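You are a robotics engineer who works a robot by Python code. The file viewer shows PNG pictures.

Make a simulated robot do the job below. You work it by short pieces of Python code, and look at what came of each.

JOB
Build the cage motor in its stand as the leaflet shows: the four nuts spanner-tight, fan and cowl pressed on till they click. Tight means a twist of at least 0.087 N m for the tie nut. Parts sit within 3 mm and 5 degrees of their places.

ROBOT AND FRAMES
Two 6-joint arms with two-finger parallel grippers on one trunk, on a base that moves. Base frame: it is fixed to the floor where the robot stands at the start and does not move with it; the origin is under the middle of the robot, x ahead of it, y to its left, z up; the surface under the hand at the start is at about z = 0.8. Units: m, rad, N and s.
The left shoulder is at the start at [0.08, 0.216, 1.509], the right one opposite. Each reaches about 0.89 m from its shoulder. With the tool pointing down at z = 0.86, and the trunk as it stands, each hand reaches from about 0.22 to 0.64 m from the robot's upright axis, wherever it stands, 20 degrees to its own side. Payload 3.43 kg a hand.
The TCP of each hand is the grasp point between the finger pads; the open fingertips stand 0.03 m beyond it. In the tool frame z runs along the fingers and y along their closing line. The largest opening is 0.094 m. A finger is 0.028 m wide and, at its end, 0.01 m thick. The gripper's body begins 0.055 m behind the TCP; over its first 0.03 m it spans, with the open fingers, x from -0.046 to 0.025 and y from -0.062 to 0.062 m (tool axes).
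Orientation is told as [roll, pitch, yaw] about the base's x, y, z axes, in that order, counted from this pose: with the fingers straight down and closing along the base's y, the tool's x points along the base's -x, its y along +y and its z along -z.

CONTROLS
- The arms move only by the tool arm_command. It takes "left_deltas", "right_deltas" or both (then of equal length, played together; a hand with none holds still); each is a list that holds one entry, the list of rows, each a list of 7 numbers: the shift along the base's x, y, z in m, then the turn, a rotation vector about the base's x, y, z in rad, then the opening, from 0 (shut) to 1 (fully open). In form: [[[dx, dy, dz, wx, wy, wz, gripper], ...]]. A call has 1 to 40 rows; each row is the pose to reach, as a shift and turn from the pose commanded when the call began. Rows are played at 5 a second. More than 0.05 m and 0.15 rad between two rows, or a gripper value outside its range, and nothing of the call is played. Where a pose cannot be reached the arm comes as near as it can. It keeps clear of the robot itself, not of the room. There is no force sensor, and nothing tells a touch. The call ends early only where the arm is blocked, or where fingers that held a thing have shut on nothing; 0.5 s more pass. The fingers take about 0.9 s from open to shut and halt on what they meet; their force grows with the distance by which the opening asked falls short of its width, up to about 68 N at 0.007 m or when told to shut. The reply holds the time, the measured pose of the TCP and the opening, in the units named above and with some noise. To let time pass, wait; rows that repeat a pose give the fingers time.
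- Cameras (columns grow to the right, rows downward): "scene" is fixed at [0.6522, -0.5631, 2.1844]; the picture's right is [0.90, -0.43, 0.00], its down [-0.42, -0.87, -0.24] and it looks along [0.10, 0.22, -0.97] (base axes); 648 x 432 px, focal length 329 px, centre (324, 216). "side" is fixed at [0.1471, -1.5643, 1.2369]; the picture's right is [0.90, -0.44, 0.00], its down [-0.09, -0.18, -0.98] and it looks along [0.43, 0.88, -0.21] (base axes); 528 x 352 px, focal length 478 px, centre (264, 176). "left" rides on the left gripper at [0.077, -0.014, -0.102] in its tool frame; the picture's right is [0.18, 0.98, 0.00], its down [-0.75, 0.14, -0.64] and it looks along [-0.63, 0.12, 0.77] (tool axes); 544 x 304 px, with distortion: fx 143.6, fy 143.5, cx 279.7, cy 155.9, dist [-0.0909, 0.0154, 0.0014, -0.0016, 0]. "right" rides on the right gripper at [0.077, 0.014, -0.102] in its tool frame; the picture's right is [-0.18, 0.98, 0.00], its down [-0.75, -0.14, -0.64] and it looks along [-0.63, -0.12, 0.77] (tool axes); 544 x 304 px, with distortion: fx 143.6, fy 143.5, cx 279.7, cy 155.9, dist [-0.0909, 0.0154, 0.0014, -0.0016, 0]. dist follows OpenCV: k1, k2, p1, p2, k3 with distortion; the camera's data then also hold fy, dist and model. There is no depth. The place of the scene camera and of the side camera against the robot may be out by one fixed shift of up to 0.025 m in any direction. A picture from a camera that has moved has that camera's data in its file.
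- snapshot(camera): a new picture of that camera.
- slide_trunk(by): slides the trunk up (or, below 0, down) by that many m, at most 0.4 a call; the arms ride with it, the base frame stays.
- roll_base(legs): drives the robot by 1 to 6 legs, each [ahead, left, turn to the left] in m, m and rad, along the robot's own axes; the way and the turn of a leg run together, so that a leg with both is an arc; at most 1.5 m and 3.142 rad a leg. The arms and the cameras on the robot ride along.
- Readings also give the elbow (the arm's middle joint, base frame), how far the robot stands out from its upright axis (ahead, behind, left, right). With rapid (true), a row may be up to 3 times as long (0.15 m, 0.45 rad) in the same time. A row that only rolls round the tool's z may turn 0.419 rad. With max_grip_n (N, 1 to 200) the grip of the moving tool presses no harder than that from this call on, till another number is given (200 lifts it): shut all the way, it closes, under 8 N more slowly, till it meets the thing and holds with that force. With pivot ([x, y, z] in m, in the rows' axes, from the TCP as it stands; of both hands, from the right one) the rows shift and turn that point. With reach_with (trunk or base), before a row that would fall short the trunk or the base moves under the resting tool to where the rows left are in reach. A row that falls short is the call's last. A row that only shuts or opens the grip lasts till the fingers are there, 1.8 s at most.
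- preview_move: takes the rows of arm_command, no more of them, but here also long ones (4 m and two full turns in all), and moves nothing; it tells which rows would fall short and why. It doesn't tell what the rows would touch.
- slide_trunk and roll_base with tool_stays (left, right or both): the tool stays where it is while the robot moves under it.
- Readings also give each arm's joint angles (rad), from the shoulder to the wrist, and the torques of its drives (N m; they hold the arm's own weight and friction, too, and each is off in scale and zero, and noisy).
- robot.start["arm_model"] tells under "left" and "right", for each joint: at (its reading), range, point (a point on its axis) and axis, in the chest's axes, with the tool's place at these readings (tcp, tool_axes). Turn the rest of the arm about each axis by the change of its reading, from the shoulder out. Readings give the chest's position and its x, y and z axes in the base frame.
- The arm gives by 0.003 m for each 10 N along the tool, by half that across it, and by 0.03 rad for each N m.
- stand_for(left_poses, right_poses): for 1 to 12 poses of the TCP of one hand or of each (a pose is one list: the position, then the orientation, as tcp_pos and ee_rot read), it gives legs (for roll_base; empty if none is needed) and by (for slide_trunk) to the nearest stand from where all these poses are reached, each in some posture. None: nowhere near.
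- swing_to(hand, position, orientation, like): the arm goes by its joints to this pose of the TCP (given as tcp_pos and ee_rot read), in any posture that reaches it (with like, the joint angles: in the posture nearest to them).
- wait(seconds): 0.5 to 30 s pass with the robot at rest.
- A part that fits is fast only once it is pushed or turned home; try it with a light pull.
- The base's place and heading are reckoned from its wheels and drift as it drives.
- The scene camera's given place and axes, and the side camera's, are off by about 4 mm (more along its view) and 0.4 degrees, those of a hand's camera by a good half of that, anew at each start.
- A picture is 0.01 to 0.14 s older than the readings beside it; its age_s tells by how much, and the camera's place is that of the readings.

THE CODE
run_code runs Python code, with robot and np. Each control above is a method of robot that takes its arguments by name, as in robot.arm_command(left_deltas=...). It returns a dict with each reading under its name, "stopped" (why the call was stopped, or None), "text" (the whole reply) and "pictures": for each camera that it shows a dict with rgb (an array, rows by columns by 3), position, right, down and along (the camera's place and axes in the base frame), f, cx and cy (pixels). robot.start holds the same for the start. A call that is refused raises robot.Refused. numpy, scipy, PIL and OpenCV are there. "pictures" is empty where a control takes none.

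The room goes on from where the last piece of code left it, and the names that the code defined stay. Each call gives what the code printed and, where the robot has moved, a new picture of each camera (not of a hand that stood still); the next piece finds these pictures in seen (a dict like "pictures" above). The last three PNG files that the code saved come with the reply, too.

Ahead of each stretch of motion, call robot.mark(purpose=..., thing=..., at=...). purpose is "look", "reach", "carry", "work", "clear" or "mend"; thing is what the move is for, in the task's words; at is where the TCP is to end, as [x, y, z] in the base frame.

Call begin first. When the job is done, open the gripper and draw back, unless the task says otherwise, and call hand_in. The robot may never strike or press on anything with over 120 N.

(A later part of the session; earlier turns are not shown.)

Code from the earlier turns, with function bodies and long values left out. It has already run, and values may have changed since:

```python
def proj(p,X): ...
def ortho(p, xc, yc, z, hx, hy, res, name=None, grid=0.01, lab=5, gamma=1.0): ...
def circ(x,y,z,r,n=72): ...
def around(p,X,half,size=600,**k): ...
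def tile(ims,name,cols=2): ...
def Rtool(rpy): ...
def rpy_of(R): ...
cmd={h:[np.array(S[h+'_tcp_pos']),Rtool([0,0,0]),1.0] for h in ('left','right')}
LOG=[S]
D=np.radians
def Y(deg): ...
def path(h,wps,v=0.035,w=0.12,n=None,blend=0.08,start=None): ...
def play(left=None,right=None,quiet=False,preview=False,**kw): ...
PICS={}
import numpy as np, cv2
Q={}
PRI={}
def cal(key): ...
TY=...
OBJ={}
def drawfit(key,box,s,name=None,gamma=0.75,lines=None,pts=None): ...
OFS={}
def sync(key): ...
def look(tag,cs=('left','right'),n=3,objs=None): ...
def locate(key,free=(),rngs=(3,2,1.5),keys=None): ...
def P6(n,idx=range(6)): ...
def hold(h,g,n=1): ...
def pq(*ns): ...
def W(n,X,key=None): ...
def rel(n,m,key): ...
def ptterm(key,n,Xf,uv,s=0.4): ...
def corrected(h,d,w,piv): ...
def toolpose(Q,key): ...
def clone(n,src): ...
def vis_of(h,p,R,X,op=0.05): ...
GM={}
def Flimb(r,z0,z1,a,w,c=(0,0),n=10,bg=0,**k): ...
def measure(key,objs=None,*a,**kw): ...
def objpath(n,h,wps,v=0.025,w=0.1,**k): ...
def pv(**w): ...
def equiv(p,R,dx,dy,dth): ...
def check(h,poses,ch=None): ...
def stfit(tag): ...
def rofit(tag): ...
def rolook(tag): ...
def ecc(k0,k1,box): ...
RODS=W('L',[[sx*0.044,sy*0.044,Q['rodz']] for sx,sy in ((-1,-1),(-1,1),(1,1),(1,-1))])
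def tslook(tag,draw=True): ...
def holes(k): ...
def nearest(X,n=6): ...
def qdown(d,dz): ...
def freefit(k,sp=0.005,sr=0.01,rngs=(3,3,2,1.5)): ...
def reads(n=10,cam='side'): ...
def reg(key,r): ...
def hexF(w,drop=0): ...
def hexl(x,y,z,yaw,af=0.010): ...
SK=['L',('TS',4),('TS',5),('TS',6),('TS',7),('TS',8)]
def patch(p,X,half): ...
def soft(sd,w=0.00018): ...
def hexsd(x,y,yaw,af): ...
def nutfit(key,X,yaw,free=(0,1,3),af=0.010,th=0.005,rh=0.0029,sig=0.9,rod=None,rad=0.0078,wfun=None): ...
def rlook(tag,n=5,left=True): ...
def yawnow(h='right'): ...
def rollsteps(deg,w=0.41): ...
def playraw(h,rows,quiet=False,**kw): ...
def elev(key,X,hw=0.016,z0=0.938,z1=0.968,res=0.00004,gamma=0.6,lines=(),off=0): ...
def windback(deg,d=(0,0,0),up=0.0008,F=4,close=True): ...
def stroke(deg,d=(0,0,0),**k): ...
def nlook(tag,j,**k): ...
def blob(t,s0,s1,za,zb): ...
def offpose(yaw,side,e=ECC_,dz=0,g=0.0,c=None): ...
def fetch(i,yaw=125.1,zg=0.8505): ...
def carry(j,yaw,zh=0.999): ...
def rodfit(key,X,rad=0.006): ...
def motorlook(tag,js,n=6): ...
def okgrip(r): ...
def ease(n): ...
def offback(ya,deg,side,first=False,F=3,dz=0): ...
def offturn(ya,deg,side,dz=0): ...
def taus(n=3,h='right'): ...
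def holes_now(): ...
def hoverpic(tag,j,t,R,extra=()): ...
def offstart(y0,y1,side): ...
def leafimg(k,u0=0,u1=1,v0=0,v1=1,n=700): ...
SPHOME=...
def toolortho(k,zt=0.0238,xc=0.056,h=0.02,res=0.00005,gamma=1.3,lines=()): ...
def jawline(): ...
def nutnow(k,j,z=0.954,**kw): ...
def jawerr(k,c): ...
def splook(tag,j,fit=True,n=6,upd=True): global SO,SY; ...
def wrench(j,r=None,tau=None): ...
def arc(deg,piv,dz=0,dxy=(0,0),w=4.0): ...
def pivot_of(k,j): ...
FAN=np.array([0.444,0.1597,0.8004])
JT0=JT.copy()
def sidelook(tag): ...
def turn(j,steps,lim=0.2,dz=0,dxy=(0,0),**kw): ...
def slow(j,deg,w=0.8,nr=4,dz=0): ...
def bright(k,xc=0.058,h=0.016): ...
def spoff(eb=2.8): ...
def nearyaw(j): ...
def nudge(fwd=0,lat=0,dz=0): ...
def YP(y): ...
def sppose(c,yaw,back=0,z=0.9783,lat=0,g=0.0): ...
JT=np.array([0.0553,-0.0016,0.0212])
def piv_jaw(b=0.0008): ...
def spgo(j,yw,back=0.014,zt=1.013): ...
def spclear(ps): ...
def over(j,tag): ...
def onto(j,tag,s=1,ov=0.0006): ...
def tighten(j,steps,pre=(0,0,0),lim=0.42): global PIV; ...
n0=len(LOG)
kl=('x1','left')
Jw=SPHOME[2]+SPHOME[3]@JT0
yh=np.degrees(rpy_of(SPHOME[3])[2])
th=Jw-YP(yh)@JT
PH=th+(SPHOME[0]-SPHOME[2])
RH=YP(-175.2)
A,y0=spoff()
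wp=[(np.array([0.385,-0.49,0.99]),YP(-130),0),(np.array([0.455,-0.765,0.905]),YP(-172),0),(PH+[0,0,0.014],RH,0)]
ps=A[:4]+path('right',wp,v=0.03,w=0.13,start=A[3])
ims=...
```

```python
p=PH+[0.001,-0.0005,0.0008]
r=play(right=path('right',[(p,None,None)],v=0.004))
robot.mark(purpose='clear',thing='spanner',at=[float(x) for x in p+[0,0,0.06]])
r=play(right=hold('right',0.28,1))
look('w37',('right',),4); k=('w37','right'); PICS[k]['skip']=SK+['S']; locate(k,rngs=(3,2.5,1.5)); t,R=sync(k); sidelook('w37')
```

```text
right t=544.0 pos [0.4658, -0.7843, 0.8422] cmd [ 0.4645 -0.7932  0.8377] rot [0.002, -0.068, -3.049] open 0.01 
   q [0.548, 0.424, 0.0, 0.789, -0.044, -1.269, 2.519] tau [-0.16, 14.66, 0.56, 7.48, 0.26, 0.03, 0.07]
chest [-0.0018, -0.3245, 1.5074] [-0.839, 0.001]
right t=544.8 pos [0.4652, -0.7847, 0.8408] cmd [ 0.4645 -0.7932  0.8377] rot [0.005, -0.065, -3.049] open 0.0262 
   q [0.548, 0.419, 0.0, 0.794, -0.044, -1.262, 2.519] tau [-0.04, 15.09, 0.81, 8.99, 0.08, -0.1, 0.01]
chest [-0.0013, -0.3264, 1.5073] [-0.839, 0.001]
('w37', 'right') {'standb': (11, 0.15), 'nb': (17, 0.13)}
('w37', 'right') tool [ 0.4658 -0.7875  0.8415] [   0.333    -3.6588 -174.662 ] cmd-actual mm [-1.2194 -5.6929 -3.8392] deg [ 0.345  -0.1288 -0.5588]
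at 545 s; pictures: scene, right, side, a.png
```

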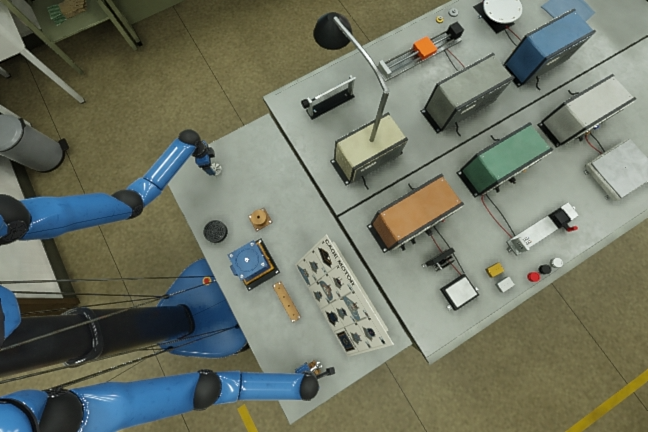

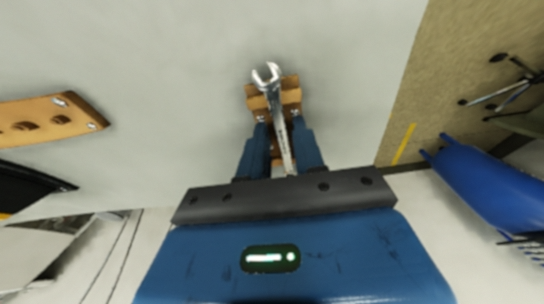

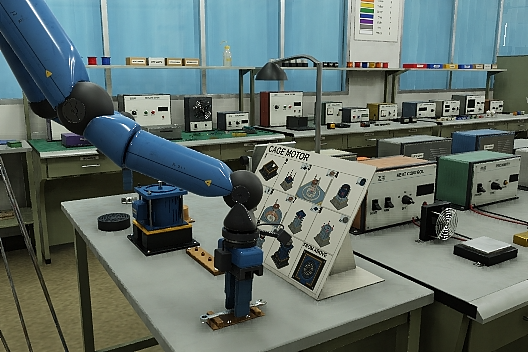

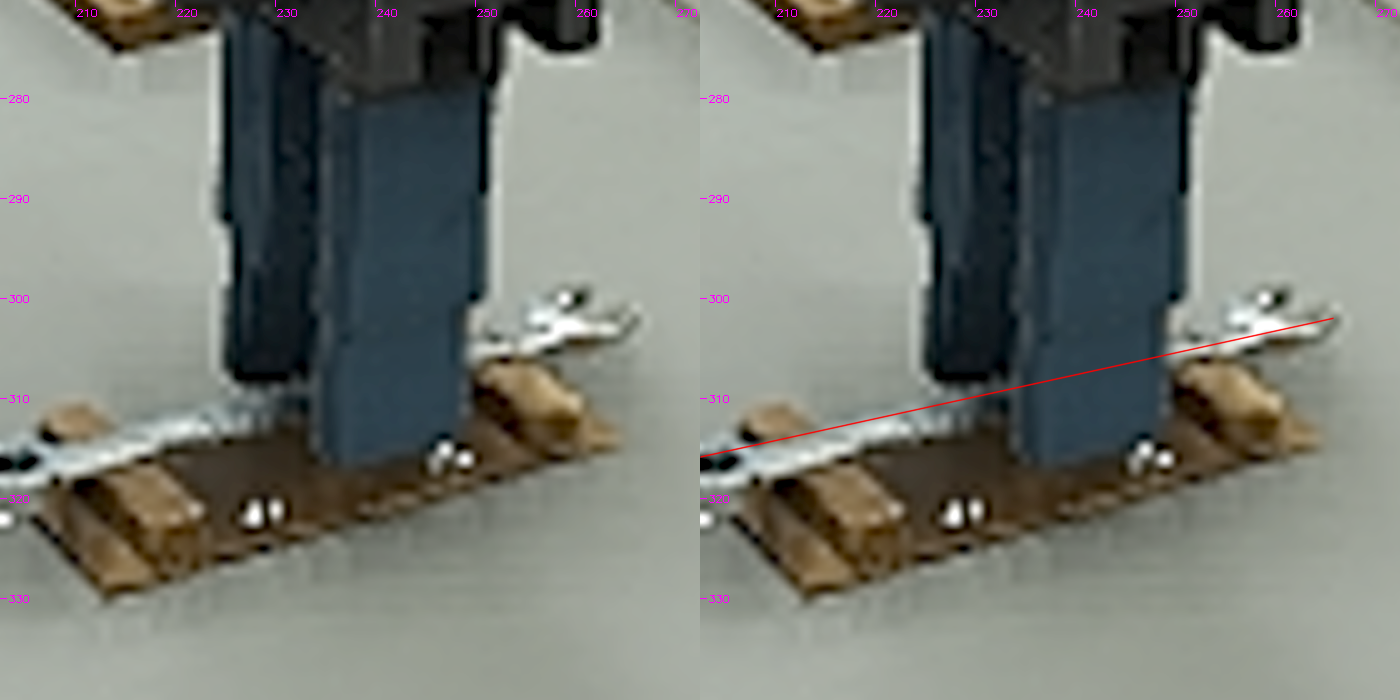

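```python
def view(h,p,R,X):
    k=('w37','right') if h=='right' else ('x1','left'); c=cal(k); t0,R0_=toolpose(Q,k); A=R@R0_.T; q=dict(c)
    q['position']=p+A@(c['position']-t0)
    for a in ('right','down','along'): q[a]=A@c[a]
    u=proj(q,np.array(X)); return q['position'],[(tuple(x.round().astype(int).tolist()),int(GM[h][int(x[1]*2),int(x[0]*2)]) if 0<=x[0]<543 and 0<=x[1]<303 else 'out') for x in u]
AX=np.array([0.4435,-0.3112]); XS=[np.r_[AX,0.971],np.r_[AX,1.0]]+[np.r_[AX+0.048*np.array([np.cos(a),np.sin(a)]),0.95] for a in np.arange(4)*np.pi/2]+[np.r_[AX+[0.07,-0.07],0.8],np.r_[AX+[-0.07,-0.07],0.8]]
for yw,tl,C in [(-160,20,(0.505,-0.51,0.99)),(-160,28,(0.505,-0.51,0.985)),(-150,25,(0.52,-0.505,0.985))]:
    R=Rtool([D(-tl),0,D(yw)]); p=np.array(C)-R@[0.077,0.014,-0.102]; print(yw,tl,p,R[:,2],view('right',p,R,XS))
    ps=path('right',[(cmd['right'][0]+[0,0,0.035],None,None),(np.array([0.45,-0.70,0.90]),Rtool([D(-tl/3),0,D(-169)]),None),(p,R,None)],v=0.03); check('right',ps)
```

```text
-160 20 [ 0.4162 -0.4912  0.8989] [-0.117   0.3214 -0.9397] (array([ 0.5016, -0.5093,  0.9891]), [((-43, 89), 'out'), ((-507, 75), 'out'), ((-396, -177), 'out'), ((-24, 63), 'out'), ((97, 136), 0), ((89, 104), 0), ((229, -6), 'out'), ((236, 108), 0)])
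right rows 14 max err 0.0 min margin 0.25 at 13 min elbow 0.82 last q [ 0.0494  0.0202  0.      1.4955  0.3225 -1.6505  2.7515]
-160 28 [ 0.412  -0.4797  0.9015] [-0.1606  0.4412 -0.8829] (array([ 0.5016, -0.5092,  0.9843]), [((48, 84), 0), ((-77, 88), 'out'), ((-62, -54), 'out'), ((60, 63), 0), ((126, 123), 0), ((119, 94), 0), ((254, -13), 'out'), ((254, 103), 0)])
right rows 14 max err 0.0 min margin 0.283 at 13 min elbow 0.82 last q [ 0.0846  0.0409  0.      1.4427  0.4445 -1.6892  2.7194]
-150 25 [ 0.4254 -0.4952  0.8985] [-0.2113  0.366  -0.9063] (array([ 0.5165, -0.5048,  0.9842]), [((-92, 29), 'out'), ((-811, -90), 'out'), ((-822, -558), 'out'), ((-87, -13), 'out'), ((91, 107), 0), ((87, 80), 0), ((248, -19), 'out'), ((237, 98), 0)])
right rows 14 max err 0.0 min margin 0.285 at 12 min elbow 0.82 last q [ 0.0798  0.1085  0.      1.3669  0.361  -1.7226  2.5529]
at 545 s; pictures: none, as the robot has not moved
```

```python
yw,tl,C=-168,36,(0.505,-0.515,0.985)
R=Rtool([D(-tl),0,D(yw)]); p=np.array(C)-R@[0.077,0.014,-0.102]; print(p,R[:,2],view('right',p,R,XS))
ps=path('right',[(cmd['right'][0]+[0,0,0.035],None,None),(np.array([0.452,-0.70,0.905]),Rtool([D(-tl/3.2),0,D(-173)]),None),(p,R,None)],v=0.028)
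if check('right',ps):
    robot.mark(purpose='clear',thing='spanner',at=[float(x) for x in p])
    r=play(right=ps); look('x2',('right',),8); k=('x2','right'); PICS[k]['skip']=SK+['S']
    for i in (0,1,5): PRI['TS'+str(i)]=(Q['TS'+str(i)],(.0006,.0006,0,0,0,.008)[i])
    locate(k,free=P6('TS',(0,1,5)),rngs=(4,3,2.5,1.5)); sync(k); pq('TS')
    tile([elev(k,AX,hw=0.065,z0=0.93,z1=0.985,res=0.0001,gamma=0.8)],'t.png',1)
```

```text
[ 0.4149 -0.4613  0.9107] [-0.1222  0.5749 -0.809 ] (array([ 0.5017, -0.5136,  0.9846]), [((126, 105), 0), ((91, 118), 0), ((111, 43), 0), ((134, 89), 0), ((170, 131), 0), ((165, 107), 0), ((278, 2), 0), ((280, 111), 0)])
right rows 16 max err 0.0 min margin 0.178 at 15 min elbow 0.81 last q [ 0.1106  0.0326  0.      1.4332  0.5962 -1.668   2.8236]
right t=548.5 pos [0.4165, -0.4542, 0.913] cmd [ 0.4149 -0.4613  0.9107] rot [-0.624, -0.001, -2.925] open 0.0262 
   q [0.086, 0.038, 0.0, 1.436, 0.595, -1.665, 2.843] tau [-0.89, 9.76, 0.55, 8.88, 0.78, -0.26, 0.05]
chest [-0.0016, -0.326, 1.5073] [-0.839, 0.001]
('x2', 'right') {'stand': (15, 0.14), 'standb': (21, 1.14), 'nb': (28, 0.45), 'rh': (2, 1.31), 'TS': (30, 0.26)}
('x2', 'right') tool [ 0.4167 -0.4572  0.9142] [ -35.741    -0.0154 -167.5861] cmd-actual mm [-1.8323 -4.093  -3.4522] deg [ 0.2564  0.0397 -0.4139]

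 TS [ 0.444  -0.311   0.1309 -0.0012  0.0033  0.0852] yaw 4.88 +- [0.0001 0.0006 0.0003 0.004  0.0044 0.0023]
at 548 s; pictures: scene, right, side, t.png
```

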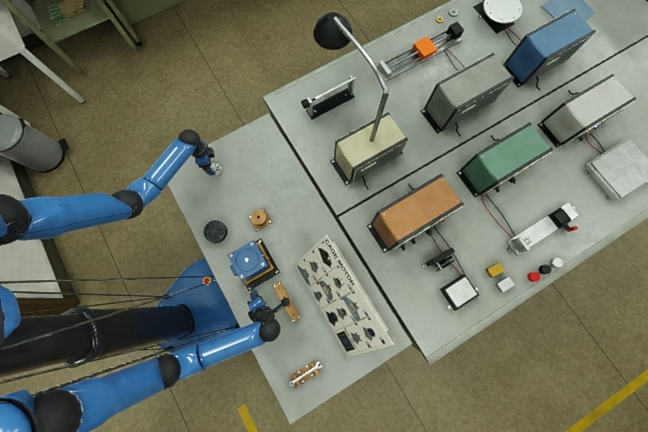

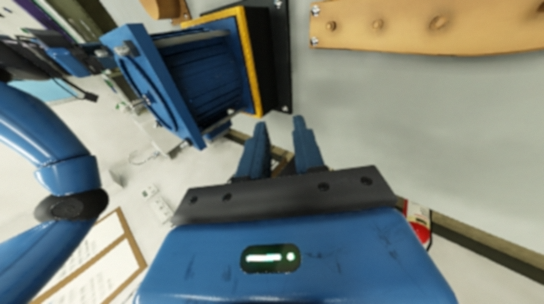

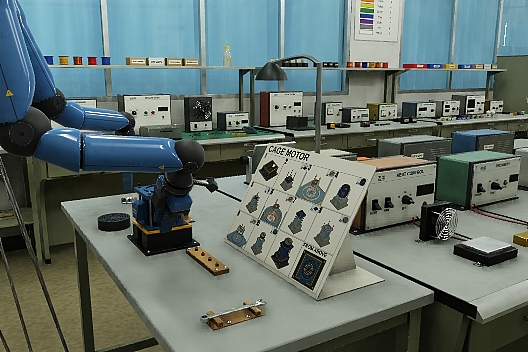

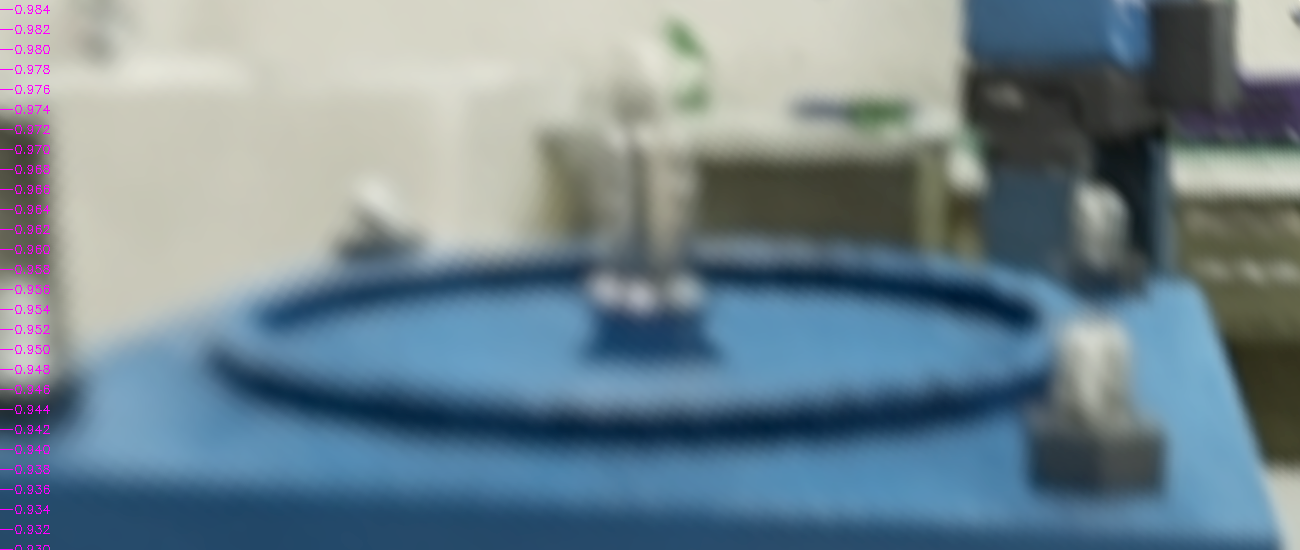

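```python
FAN=np.array([0.4441,0.1601,0.8004]); p=np.r_[FAN[:2],0.835]+OFS['left']
ps=path('left',[(p,Y(-11.3),0.76)],v=0.014)
if check('left',ps):
    robot.mark(purpose='reach',thing='fan',at=[float(x) for x in p])
    r=play(left=ps)
def llook(tag,n=6,free=()):
    look(tag,('left',),n); kl=(tag,'left'); PICS[kl]['skip']=SK+['S']; locate(kl,free=free,rngs=(3,2.5,1.5)); return sync(kl)
t,R=llook('x3'); kl=('x3','left')
tile([around(cal(kl),FAN+[0,0,0.008],55,700,gamma=1.2),ortho(cal(kl),0.444,0.160,0.8144,0.042,0.042,0.00012,grid=0.005,gamma=1.3)],'t.png')
```

```text
left rows 6 max err 0.0 min margin 0.595 at 0 min elbow 0.86 last q [ 0.6294  0.3682  0.      0.8608 -0.0002 -1.229  -0.8307]
left t=550.3 pos [0.444, 0.1646, 0.8347] cmd [0.4435 0.1578 0.8364] rot [-0.001, -0.002, -0.203] open 0.0714 
   q [0.639, 0.393, 0.0, 0.819, 0.003, -1.211, -0.848] tau [1.33, 13.52, -0.68, 5.91, -0.28, 0.07, 0.05]
chest [-0.0017, -0.326, 1.5073] [-0.839, 0.001]
('x3', 'left') {'standb': (6, 1.41), 'cowl': (4, 0.9), 'rh': (20, 0.31), 'fing': (31, 0.36)}
('x3', 'left') tool [0.4436 0.1607 0.8348] [ -0.1039  -0.0094 -11.7386] cmd-actual mm [-0.064  -2.9265  1.5751] deg [ 0.1037 -0.0116  0.4386]
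at 550 s; pictures: scene, left, side, t.png
```

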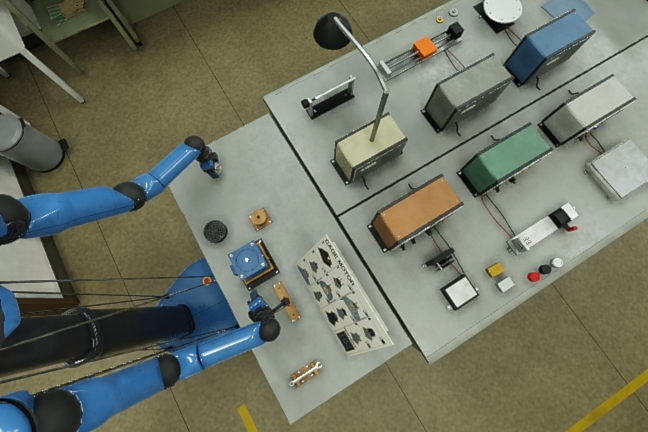

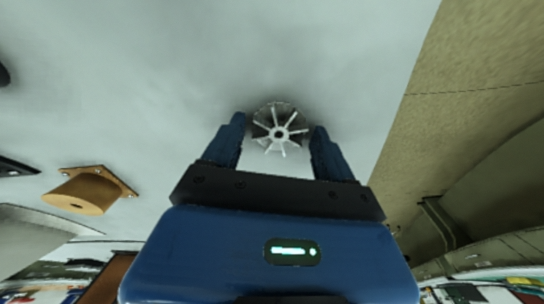

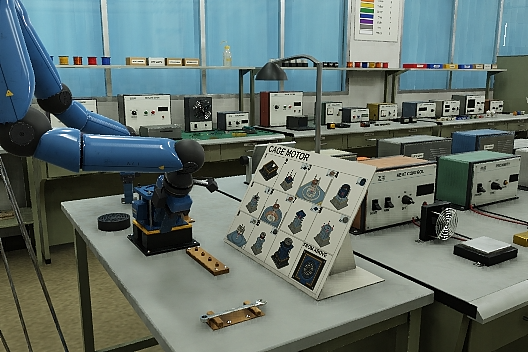

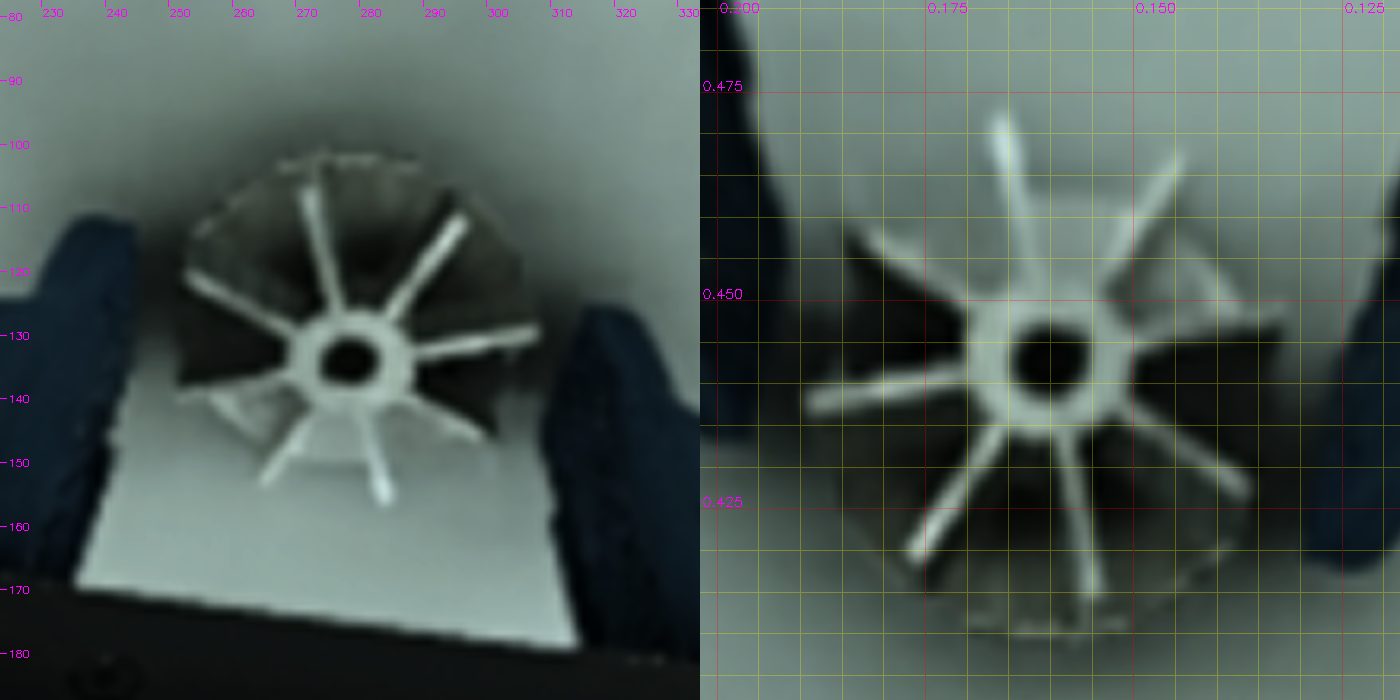

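```python
r=play(left=hold('left',0.0,1),max_grip_n=35)
t,R=llook('x4'); kl=('x4','left')
tile([toolortho(kl,zt=0.0205,xc=0.0,h=0.042,res=0.00012,gamma=1.0,lines=[circ(0,0,0.0205,0.0045),circ(0,0,0.0205,0.0295)]),around(cal(kl),FAN+[0,0,0.008],55,700,gamma=0.9)],'t.png')
```

```text
left t=551.8 pos [0.4436, 0.1627, 0.8348] cmd [0.4435 0.1578 0.8364] rot [-0.003, 0.0, -0.203] open 0.0537 
   q [0.637, 0.393, 0.0, 0.819, 0.002, -1.213, -0.846] tau [1.32, 14.67, -0.12, 5.49, -0.31, 0.26, -0.04]
chest [-0.0016, -0.326, 1.5073] [-0.839, 0.001]
('x4', 'left') {'standb': (6, 1.31), 'cowl': (4, 0.9), 'rh': (20, 0.23), 'fing': (23, 0.29)}
('x4', 'left') tool [0.4438 0.1598 0.8347] [ -0.1637   0.0775 -11.728 ] cmd-actual mm [-0.2675 -2.029   1.6928] deg [ 0.1449 -0.1086  0.4279]
at 552 s; pictures: scene, left, side, t.png
```

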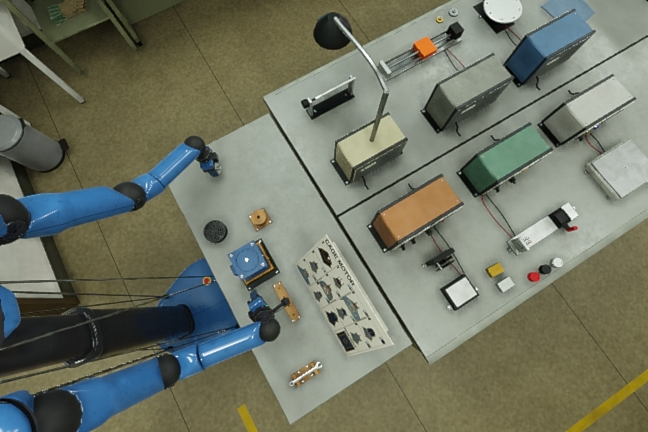

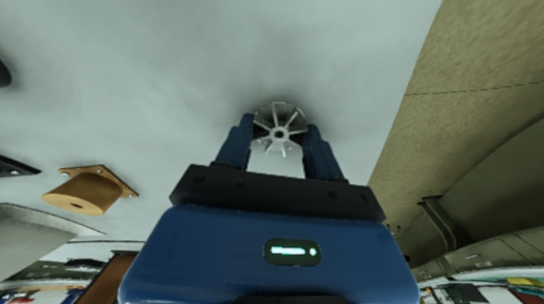

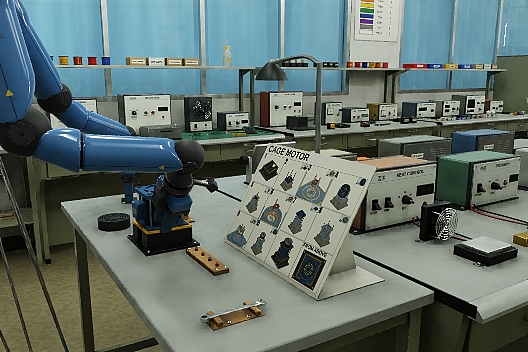

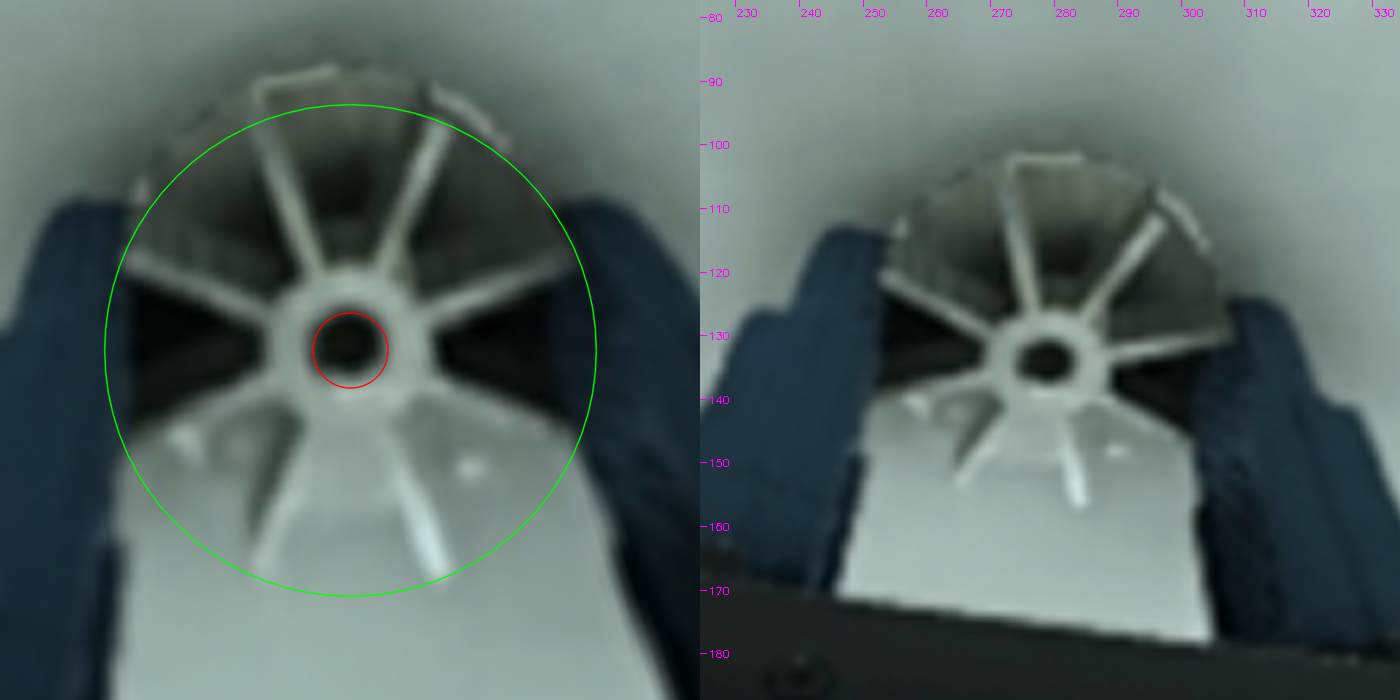

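```python
AX=np.array([0.4437,-0.3112]); OL=np.array([-0.0008,-0.002,0.0016]); p=np.r_[AX,1.010]+OL; p0=cmd['left'][0]
ps=path('left',[(p0+[0,-0.003,0.03],None,None),(np.array([0.446,-0.04,0.985]),None,None),(np.array([0.445,-0.19,1.022]),None,None),(p+[0,0.004,0.012],None,None),(p,None,None)],v=0.028)
ps=ps[:-1]+path('left',[ps[-1]],start=ps[-2],n=2)
print(np.array([x[0] for x in ps[-9:]]))
if check('left',ps):
    robot.mark(purpose='carry',thing='fan',at=[float(x) for x in p])
    r=play(left=ps)
    def blook(tag,n=6):
        look(tag,('left','right'),n); ks=[(tag,'left'),(tag,'right')]
        for k in ks: PICS[k]['skip']=SK+['S']
        for i in (0,1,5): PRI['TS'+str(i)]=(Q['TS'+str(i)],(.0006,.0006,0,0,0,.008)[i])
        locate(None,keys=ks,free=P6('TS',(0,1,5)),rngs=(3,2,1.5)); pq('TS'); return sync(ks[0])
    t,R=blook('x5'); kl=('x5','left'); kr=('x5','right')
    tile([elev(kr,AX,hw=0.05,z0=0.94,z1=1.0,res=0.0001,gamma=0.8),drawfit(kl,(190,50,370,190),5)],'t.png',2)
```

```text
[[ 0.4452 -0.1584  1.0142]
 [ 0.445  -0.1847  1.0197]
 [ 0.4446 -0.2114  1.0221]
 [ 0.4441 -0.2383  1.0226]
 [ 0.4437 -0.2652  1.023 ]
 [ 0.4432 -0.2913  1.0221]
 [ 0.443  -0.3072  1.0162]
 [ 0.4429 -0.3102  1.0139]
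 [ 0.4429 -0.3132  1.0116]]
left rows 23 max err 0.0 min margin 0.076 at 16 min elbow 0.92 last q [-0.5147  0.183   0.      1.6883  0.0001 -1.8714  0.3134]
left t=556.8 pos [0.4435, -0.307, 1.0105] cmd [ 0.4429 -0.3132  1.0116] rot [-0.003, -0.002, -0.203] open 0.0537 
   q [-0.499, 0.178, 0.0, 1.693, 0.002, -1.869, 0.291] tau [1.08, 11.43, -0.6, 6.19, -0.23, 0.14, 0.07]
chest [-0.0017, -0.3261, 1.5073] [-0.839, 0.001]
('x5', 'left') {'stand': (3, 0.24), 'standb': (20, 0.3), 'cowl': (36, 0.11), 'nb': (18, 0.54), 'rh': (18, 0.2), 'TS': (25, 0.27), 'fing': (2, 1.01)}
('x5', 'right') {'stand': (15, 0.23), 'standb': (21, 1.31), 'nb': (28, 0.35), 'TS': (34, 0.34)}

 TS [ 0.444  -0.3116  0.1309 -0.0012  0.0033  0.0843] yaw 4.83 +- [0.0001 0.0002 0.0003 0.004  0.0044 0.0022] 
('x5', 'left') tool [ 0.4437 -0.3096  1.0103] [ -0.23    -0.1283 -11.6475] cmd-actual mm [-0.7663 -3.5536  1.3096] deg [0.2509 0.08   0.3477]
at 557 s; pictures: scene, left, side, t.png
```

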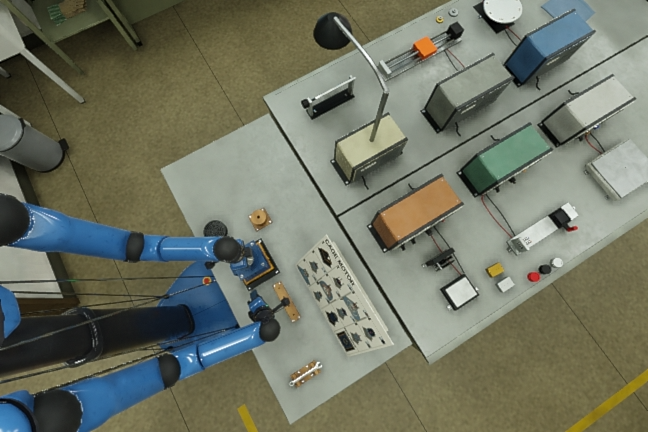

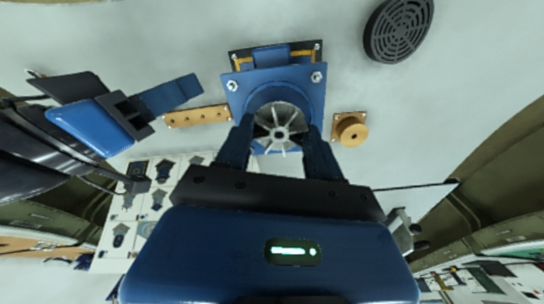

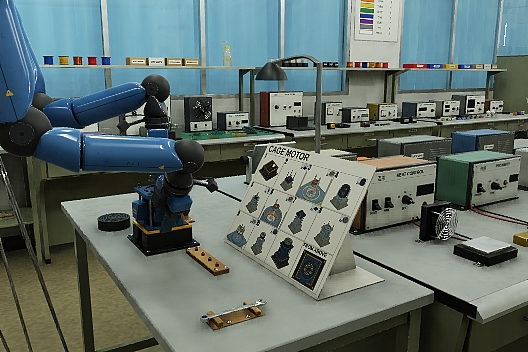

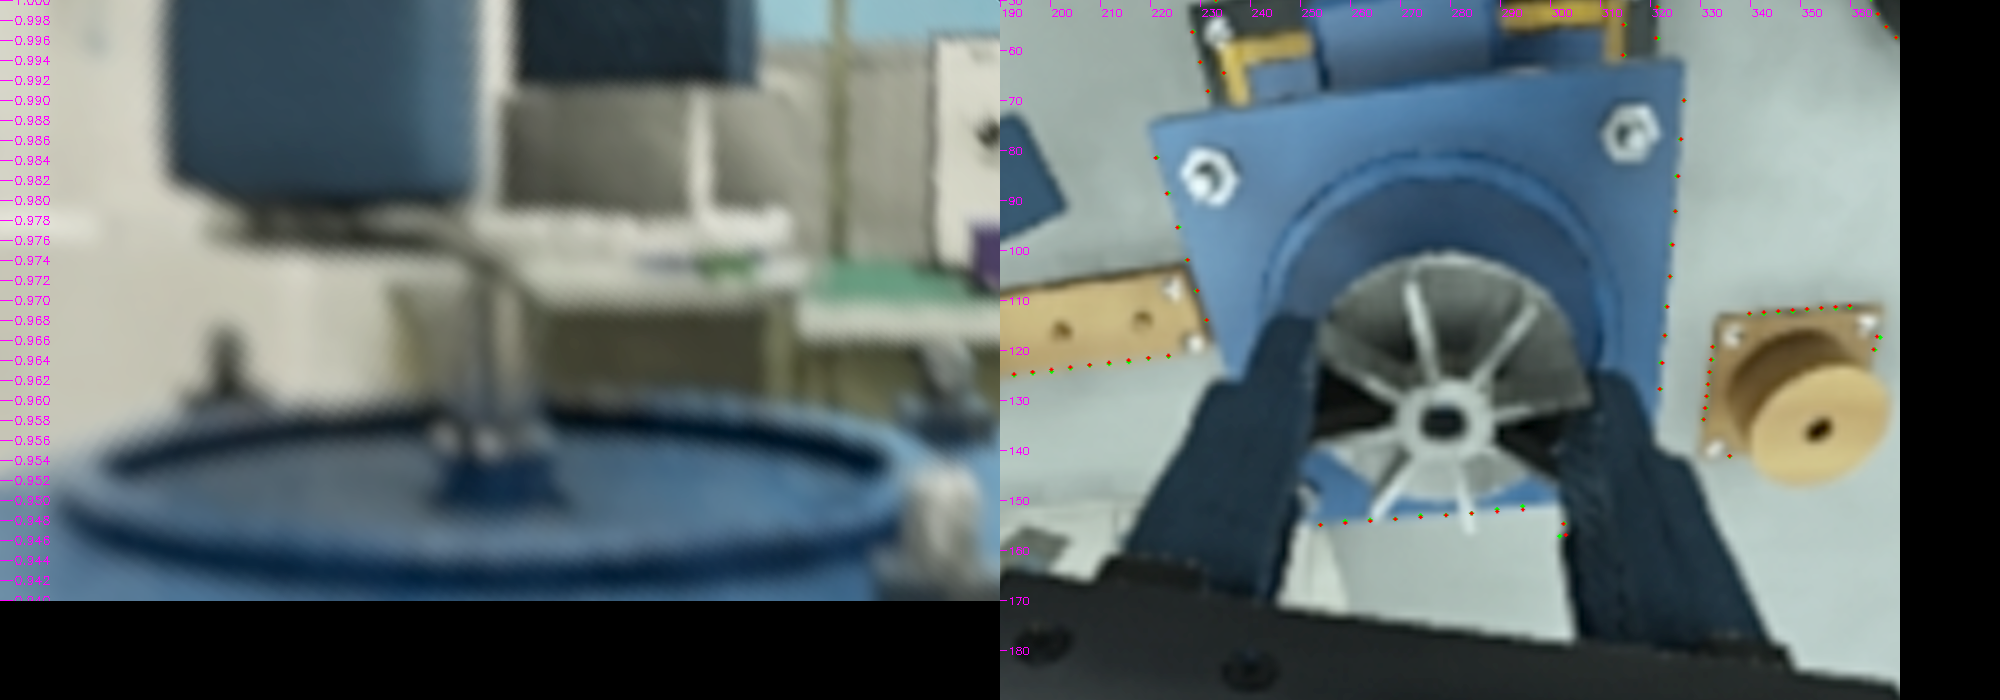

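```python
HO=W('TS',[[sx*0.044,sy*0.044,0.0185] for sx,sy in ((-1,-1),(-1,1),(1,1),(1,-1))]); c=np.array([Q['TS0'],Q['TS1']])
N_=[]
for j in (0,1):
    RODS[j,:2]=HO[j,:2]; o=nutnow(kl,j); N_.append(o['X'][:2])
m=(N_[0]+N_[1])/2; d=N_[1]-N_[0]; print(np.linalg.norm(d),'centre from nuts',m+np.array([d[1],-d[0]])/2, 'TS',c)
ims=[toolortho(kl,zt=t[2]-0.9535,xc=0.005,h=0.055,res=0.00013,gamma=0.7,lines=[(circ(*c,0.9535,0.04375)-t)@R,(circ(*c,0.9535,0.0395)-t)@R]),
toolortho(kl,zt=0.0205,xc=0.0,h=0.038,res=0.00009,gamma=1.0,lines=[circ(0,0,0.0205,0.0045),circ(0,0,0.0205,0.0102),circ(0,0,0.0318,0.0292),circ(0,0,0.0205,0.0292)])]
tile(ims,'t.png')
fc=t+R@[0,0,0.033]
tile([elev(kr,c,hw=0.05,z0=0.94,z1=1.0,res=0.00007,gamma=1.2,lines=[circ(*fc[:2],fc[2]+0.0012,0.0292),circ(*c,0.9556,0.006),circ(*c,0.971,0.0044),circ(*c,0.9535,0.04375),circ(*c,0.9535,0.0395)])],'a.png',1)
```

```text
('x5', 'left') nut 0 [-0.52  0.  ] angle -101.3 was -100.5 0.22
('x5', 'left') nut 1 [-0.04 -0.03] angle 152.6 was 148.0 0.29
0.08792680848397486 centre from nuts [ 0.4438 -0.3118] TS [ 0.444  -0.3116]
at 557 s; pictures: t.png, a.png
```

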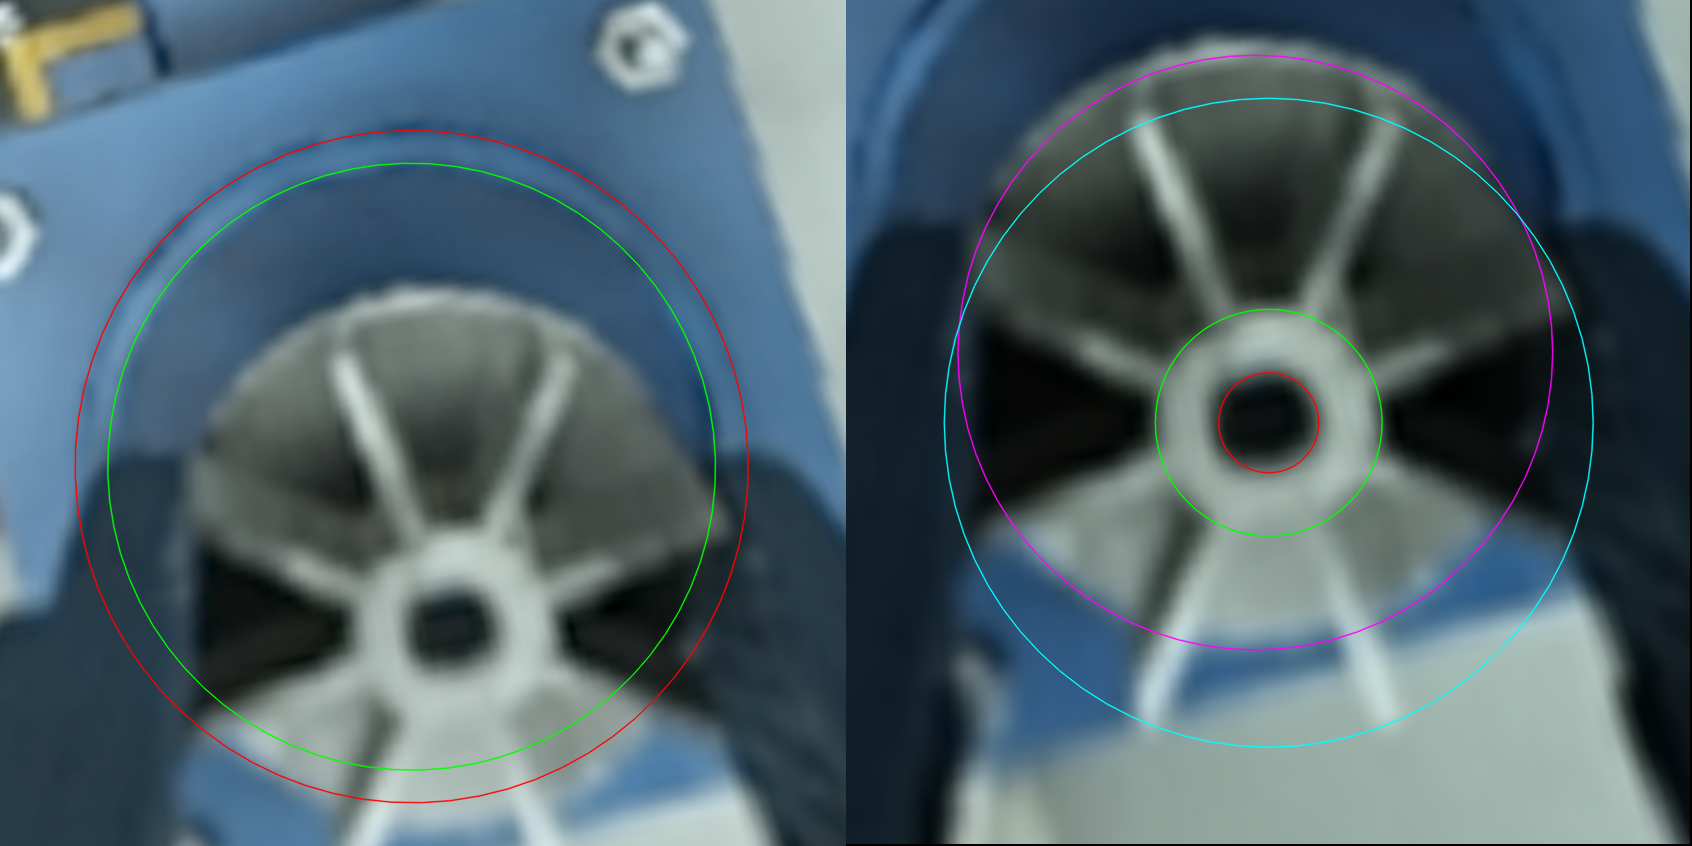

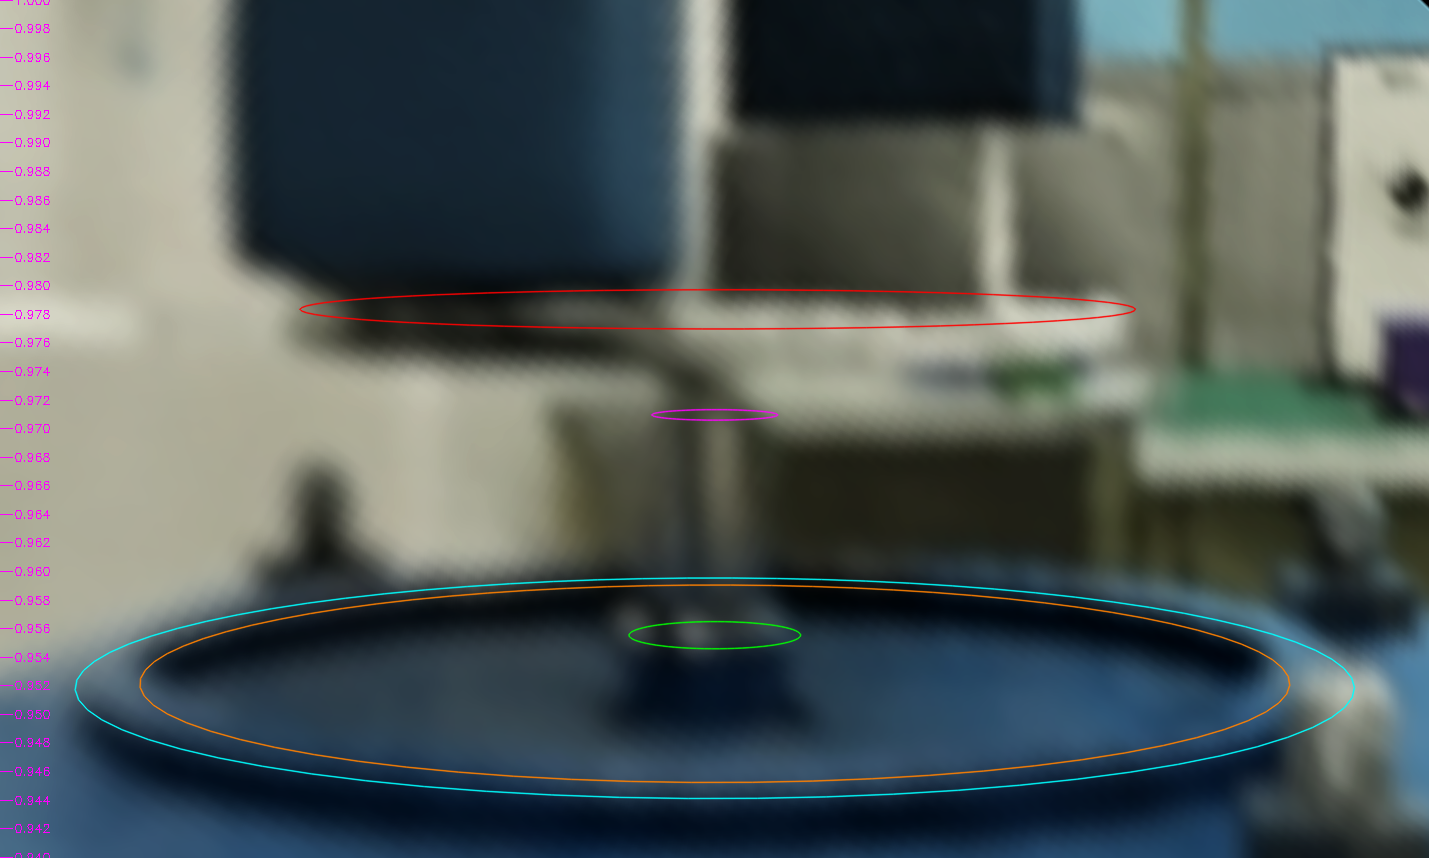

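```python
p=cmd['left'][0]+[0.0001,-0.002,-0.004]
r=play(left=path('left',[(p,None,None)],n=3))
t,R=blook('x6'); print('bore - axis mm',((t+R@[0.0004,0,0.034])[:2]-[Q['TS0']-0.0004,Q['TS1']-0.0001])*1000)
```

```text
left t=557.7 pos [0.444, -0.3085, 1.0056] cmd [ 0.443  -0.3152  1.0076] rot [-0.001, 0.0, -0.203] open 0.0537 
   q [-0.503, 0.178, 0.0, 1.677, 0.002, -1.855, 0.293] tau [0.04, 10.92, -0.58, 5.62, -0.26, 0.2, 0.1]
chest [-0.0016, -0.3262, 1.5073] [-0.839, 0.001]
('x6', 'left') {'stand': (3, 0.37), 'standb': (20, 0.28), 'cowl': (36, 0.21), 'nb': (18, 0.52), 'rh': (18, 0.23), 'TS': (25, 0.24), 'fing': (1, 1.81)}
('x6', 'right') {'stand': (15, 0.11), 'standb': (21, 1.32), 'nb': (28, 0.35), 'rh': (1, 0.46), 'TS': (32, 0.35)}

 TS [ 0.4441 -0.312   0.1309 -0.0012  0.0033  0.0848] yaw 4.86 +- [0.0001 0.0002 0.0003 0.004  0.0044 0.0022] 
('x6', 'left') tool [ 0.444  -0.3118  1.0056] [ -0.1999   0.0267 -11.6946] cmd-actual mm [-0.9754 -3.3569  1.952 ] deg [ 0.1905 -0.066   0.3946]
bore - axis mm [-0.1461  0.2429]
at 558 s; pictures: scene, left, side
```

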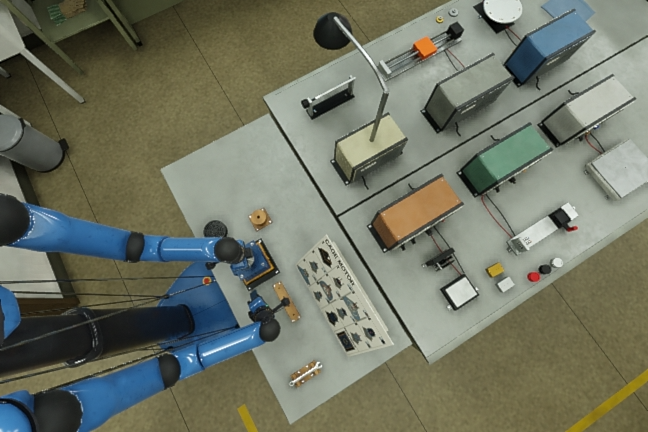

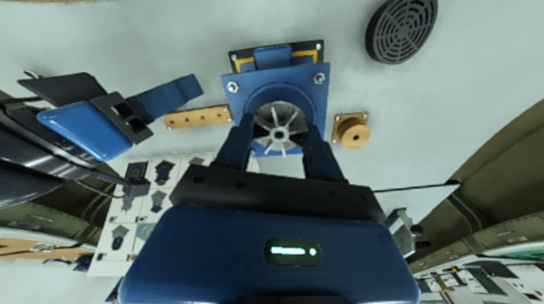

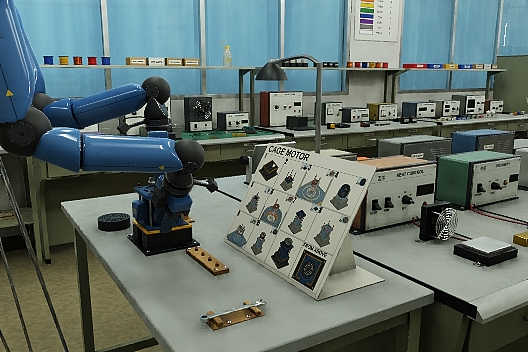

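```python
def fanview(tag):
    t,R=blook(tag); kr=(tag,'right'); c=np.array([Q['TS0'],Q['TS1']]); print('fan bottom %.4f'%(t[2]-0.0343),'bore - axis mm',((t+R@[0.0004,0,0.034])[:2]-c+[0.0004,0.0001])*1000)
    tile([elev(kr,c,hw=0.05,z0=0.94,z1=1.0,res=0.0001,gamma=0.8),toolortho((tag,'left'),zt=0.0205,xc=0.0,h=0.036,res=0.00012,gamma=1.0,lines=[circ(0,0,0.0205,0.0102)])],'t.png'); return t,R
p=cmd['left'][0]+[0.0001,-0.0001,-0.0045]
robot.mark(purpose='work',thing='fan',at=[0.4431,-0.3153,0.9895])
r=play(left=path('left',[(p,None,None)],n=4)); t,R=fanview('x7')
```

```text
left t=558.8 pos [0.4442, -0.3088, 1.0029] cmd [ 0.4431 -0.3153  1.0031] rot [0.0, -0.002, -0.203] open 0.0537 
   q [-0.506, 0.178, 0.0, 1.667, 0.0, -1.843, 0.297] tau [-0.32, 11.26, -0.92, 5.31, 0.21, 0.36, 0.1]
chest [0.0003, -0.3251, 1.5073] [-0.839, 0.001]
('x7', 'left') {'stand': (3, 0.18), 'standb': (20, 0.35), 'cowl': (36, 0.15), 'nb': (19, 0.43), 'rh': (18, 0.11), 'TS': (25, 0.18)}
('x7', 'right') {'stand': (15, 0.24), 'standb': (21, 1.36), 'nb': (28, 0.23), 'rh': (2, 1.26), 'TS': (32, 0.73)}

 TS [ 0.4438 -0.3119  0.1309 -0.0012  0.0033  0.0842] yaw 4.83 +- [0.0001 0.0002 0.0003 0.004  0.0044 0.0021] 
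('x7', 'left') tool [ 0.4439 -0.3124  1.0022] [ -0.0945  -0.1448 -11.7099] cmd-actual mm [-0.7847 -2.9342  0.9046] deg [0.1215 0.123  0.41  ]
fan bottom 0.9679 bore - axis mm [ 0.1911 -0.3798]
at 559 s; pictures: scene, left, side, t.png
```

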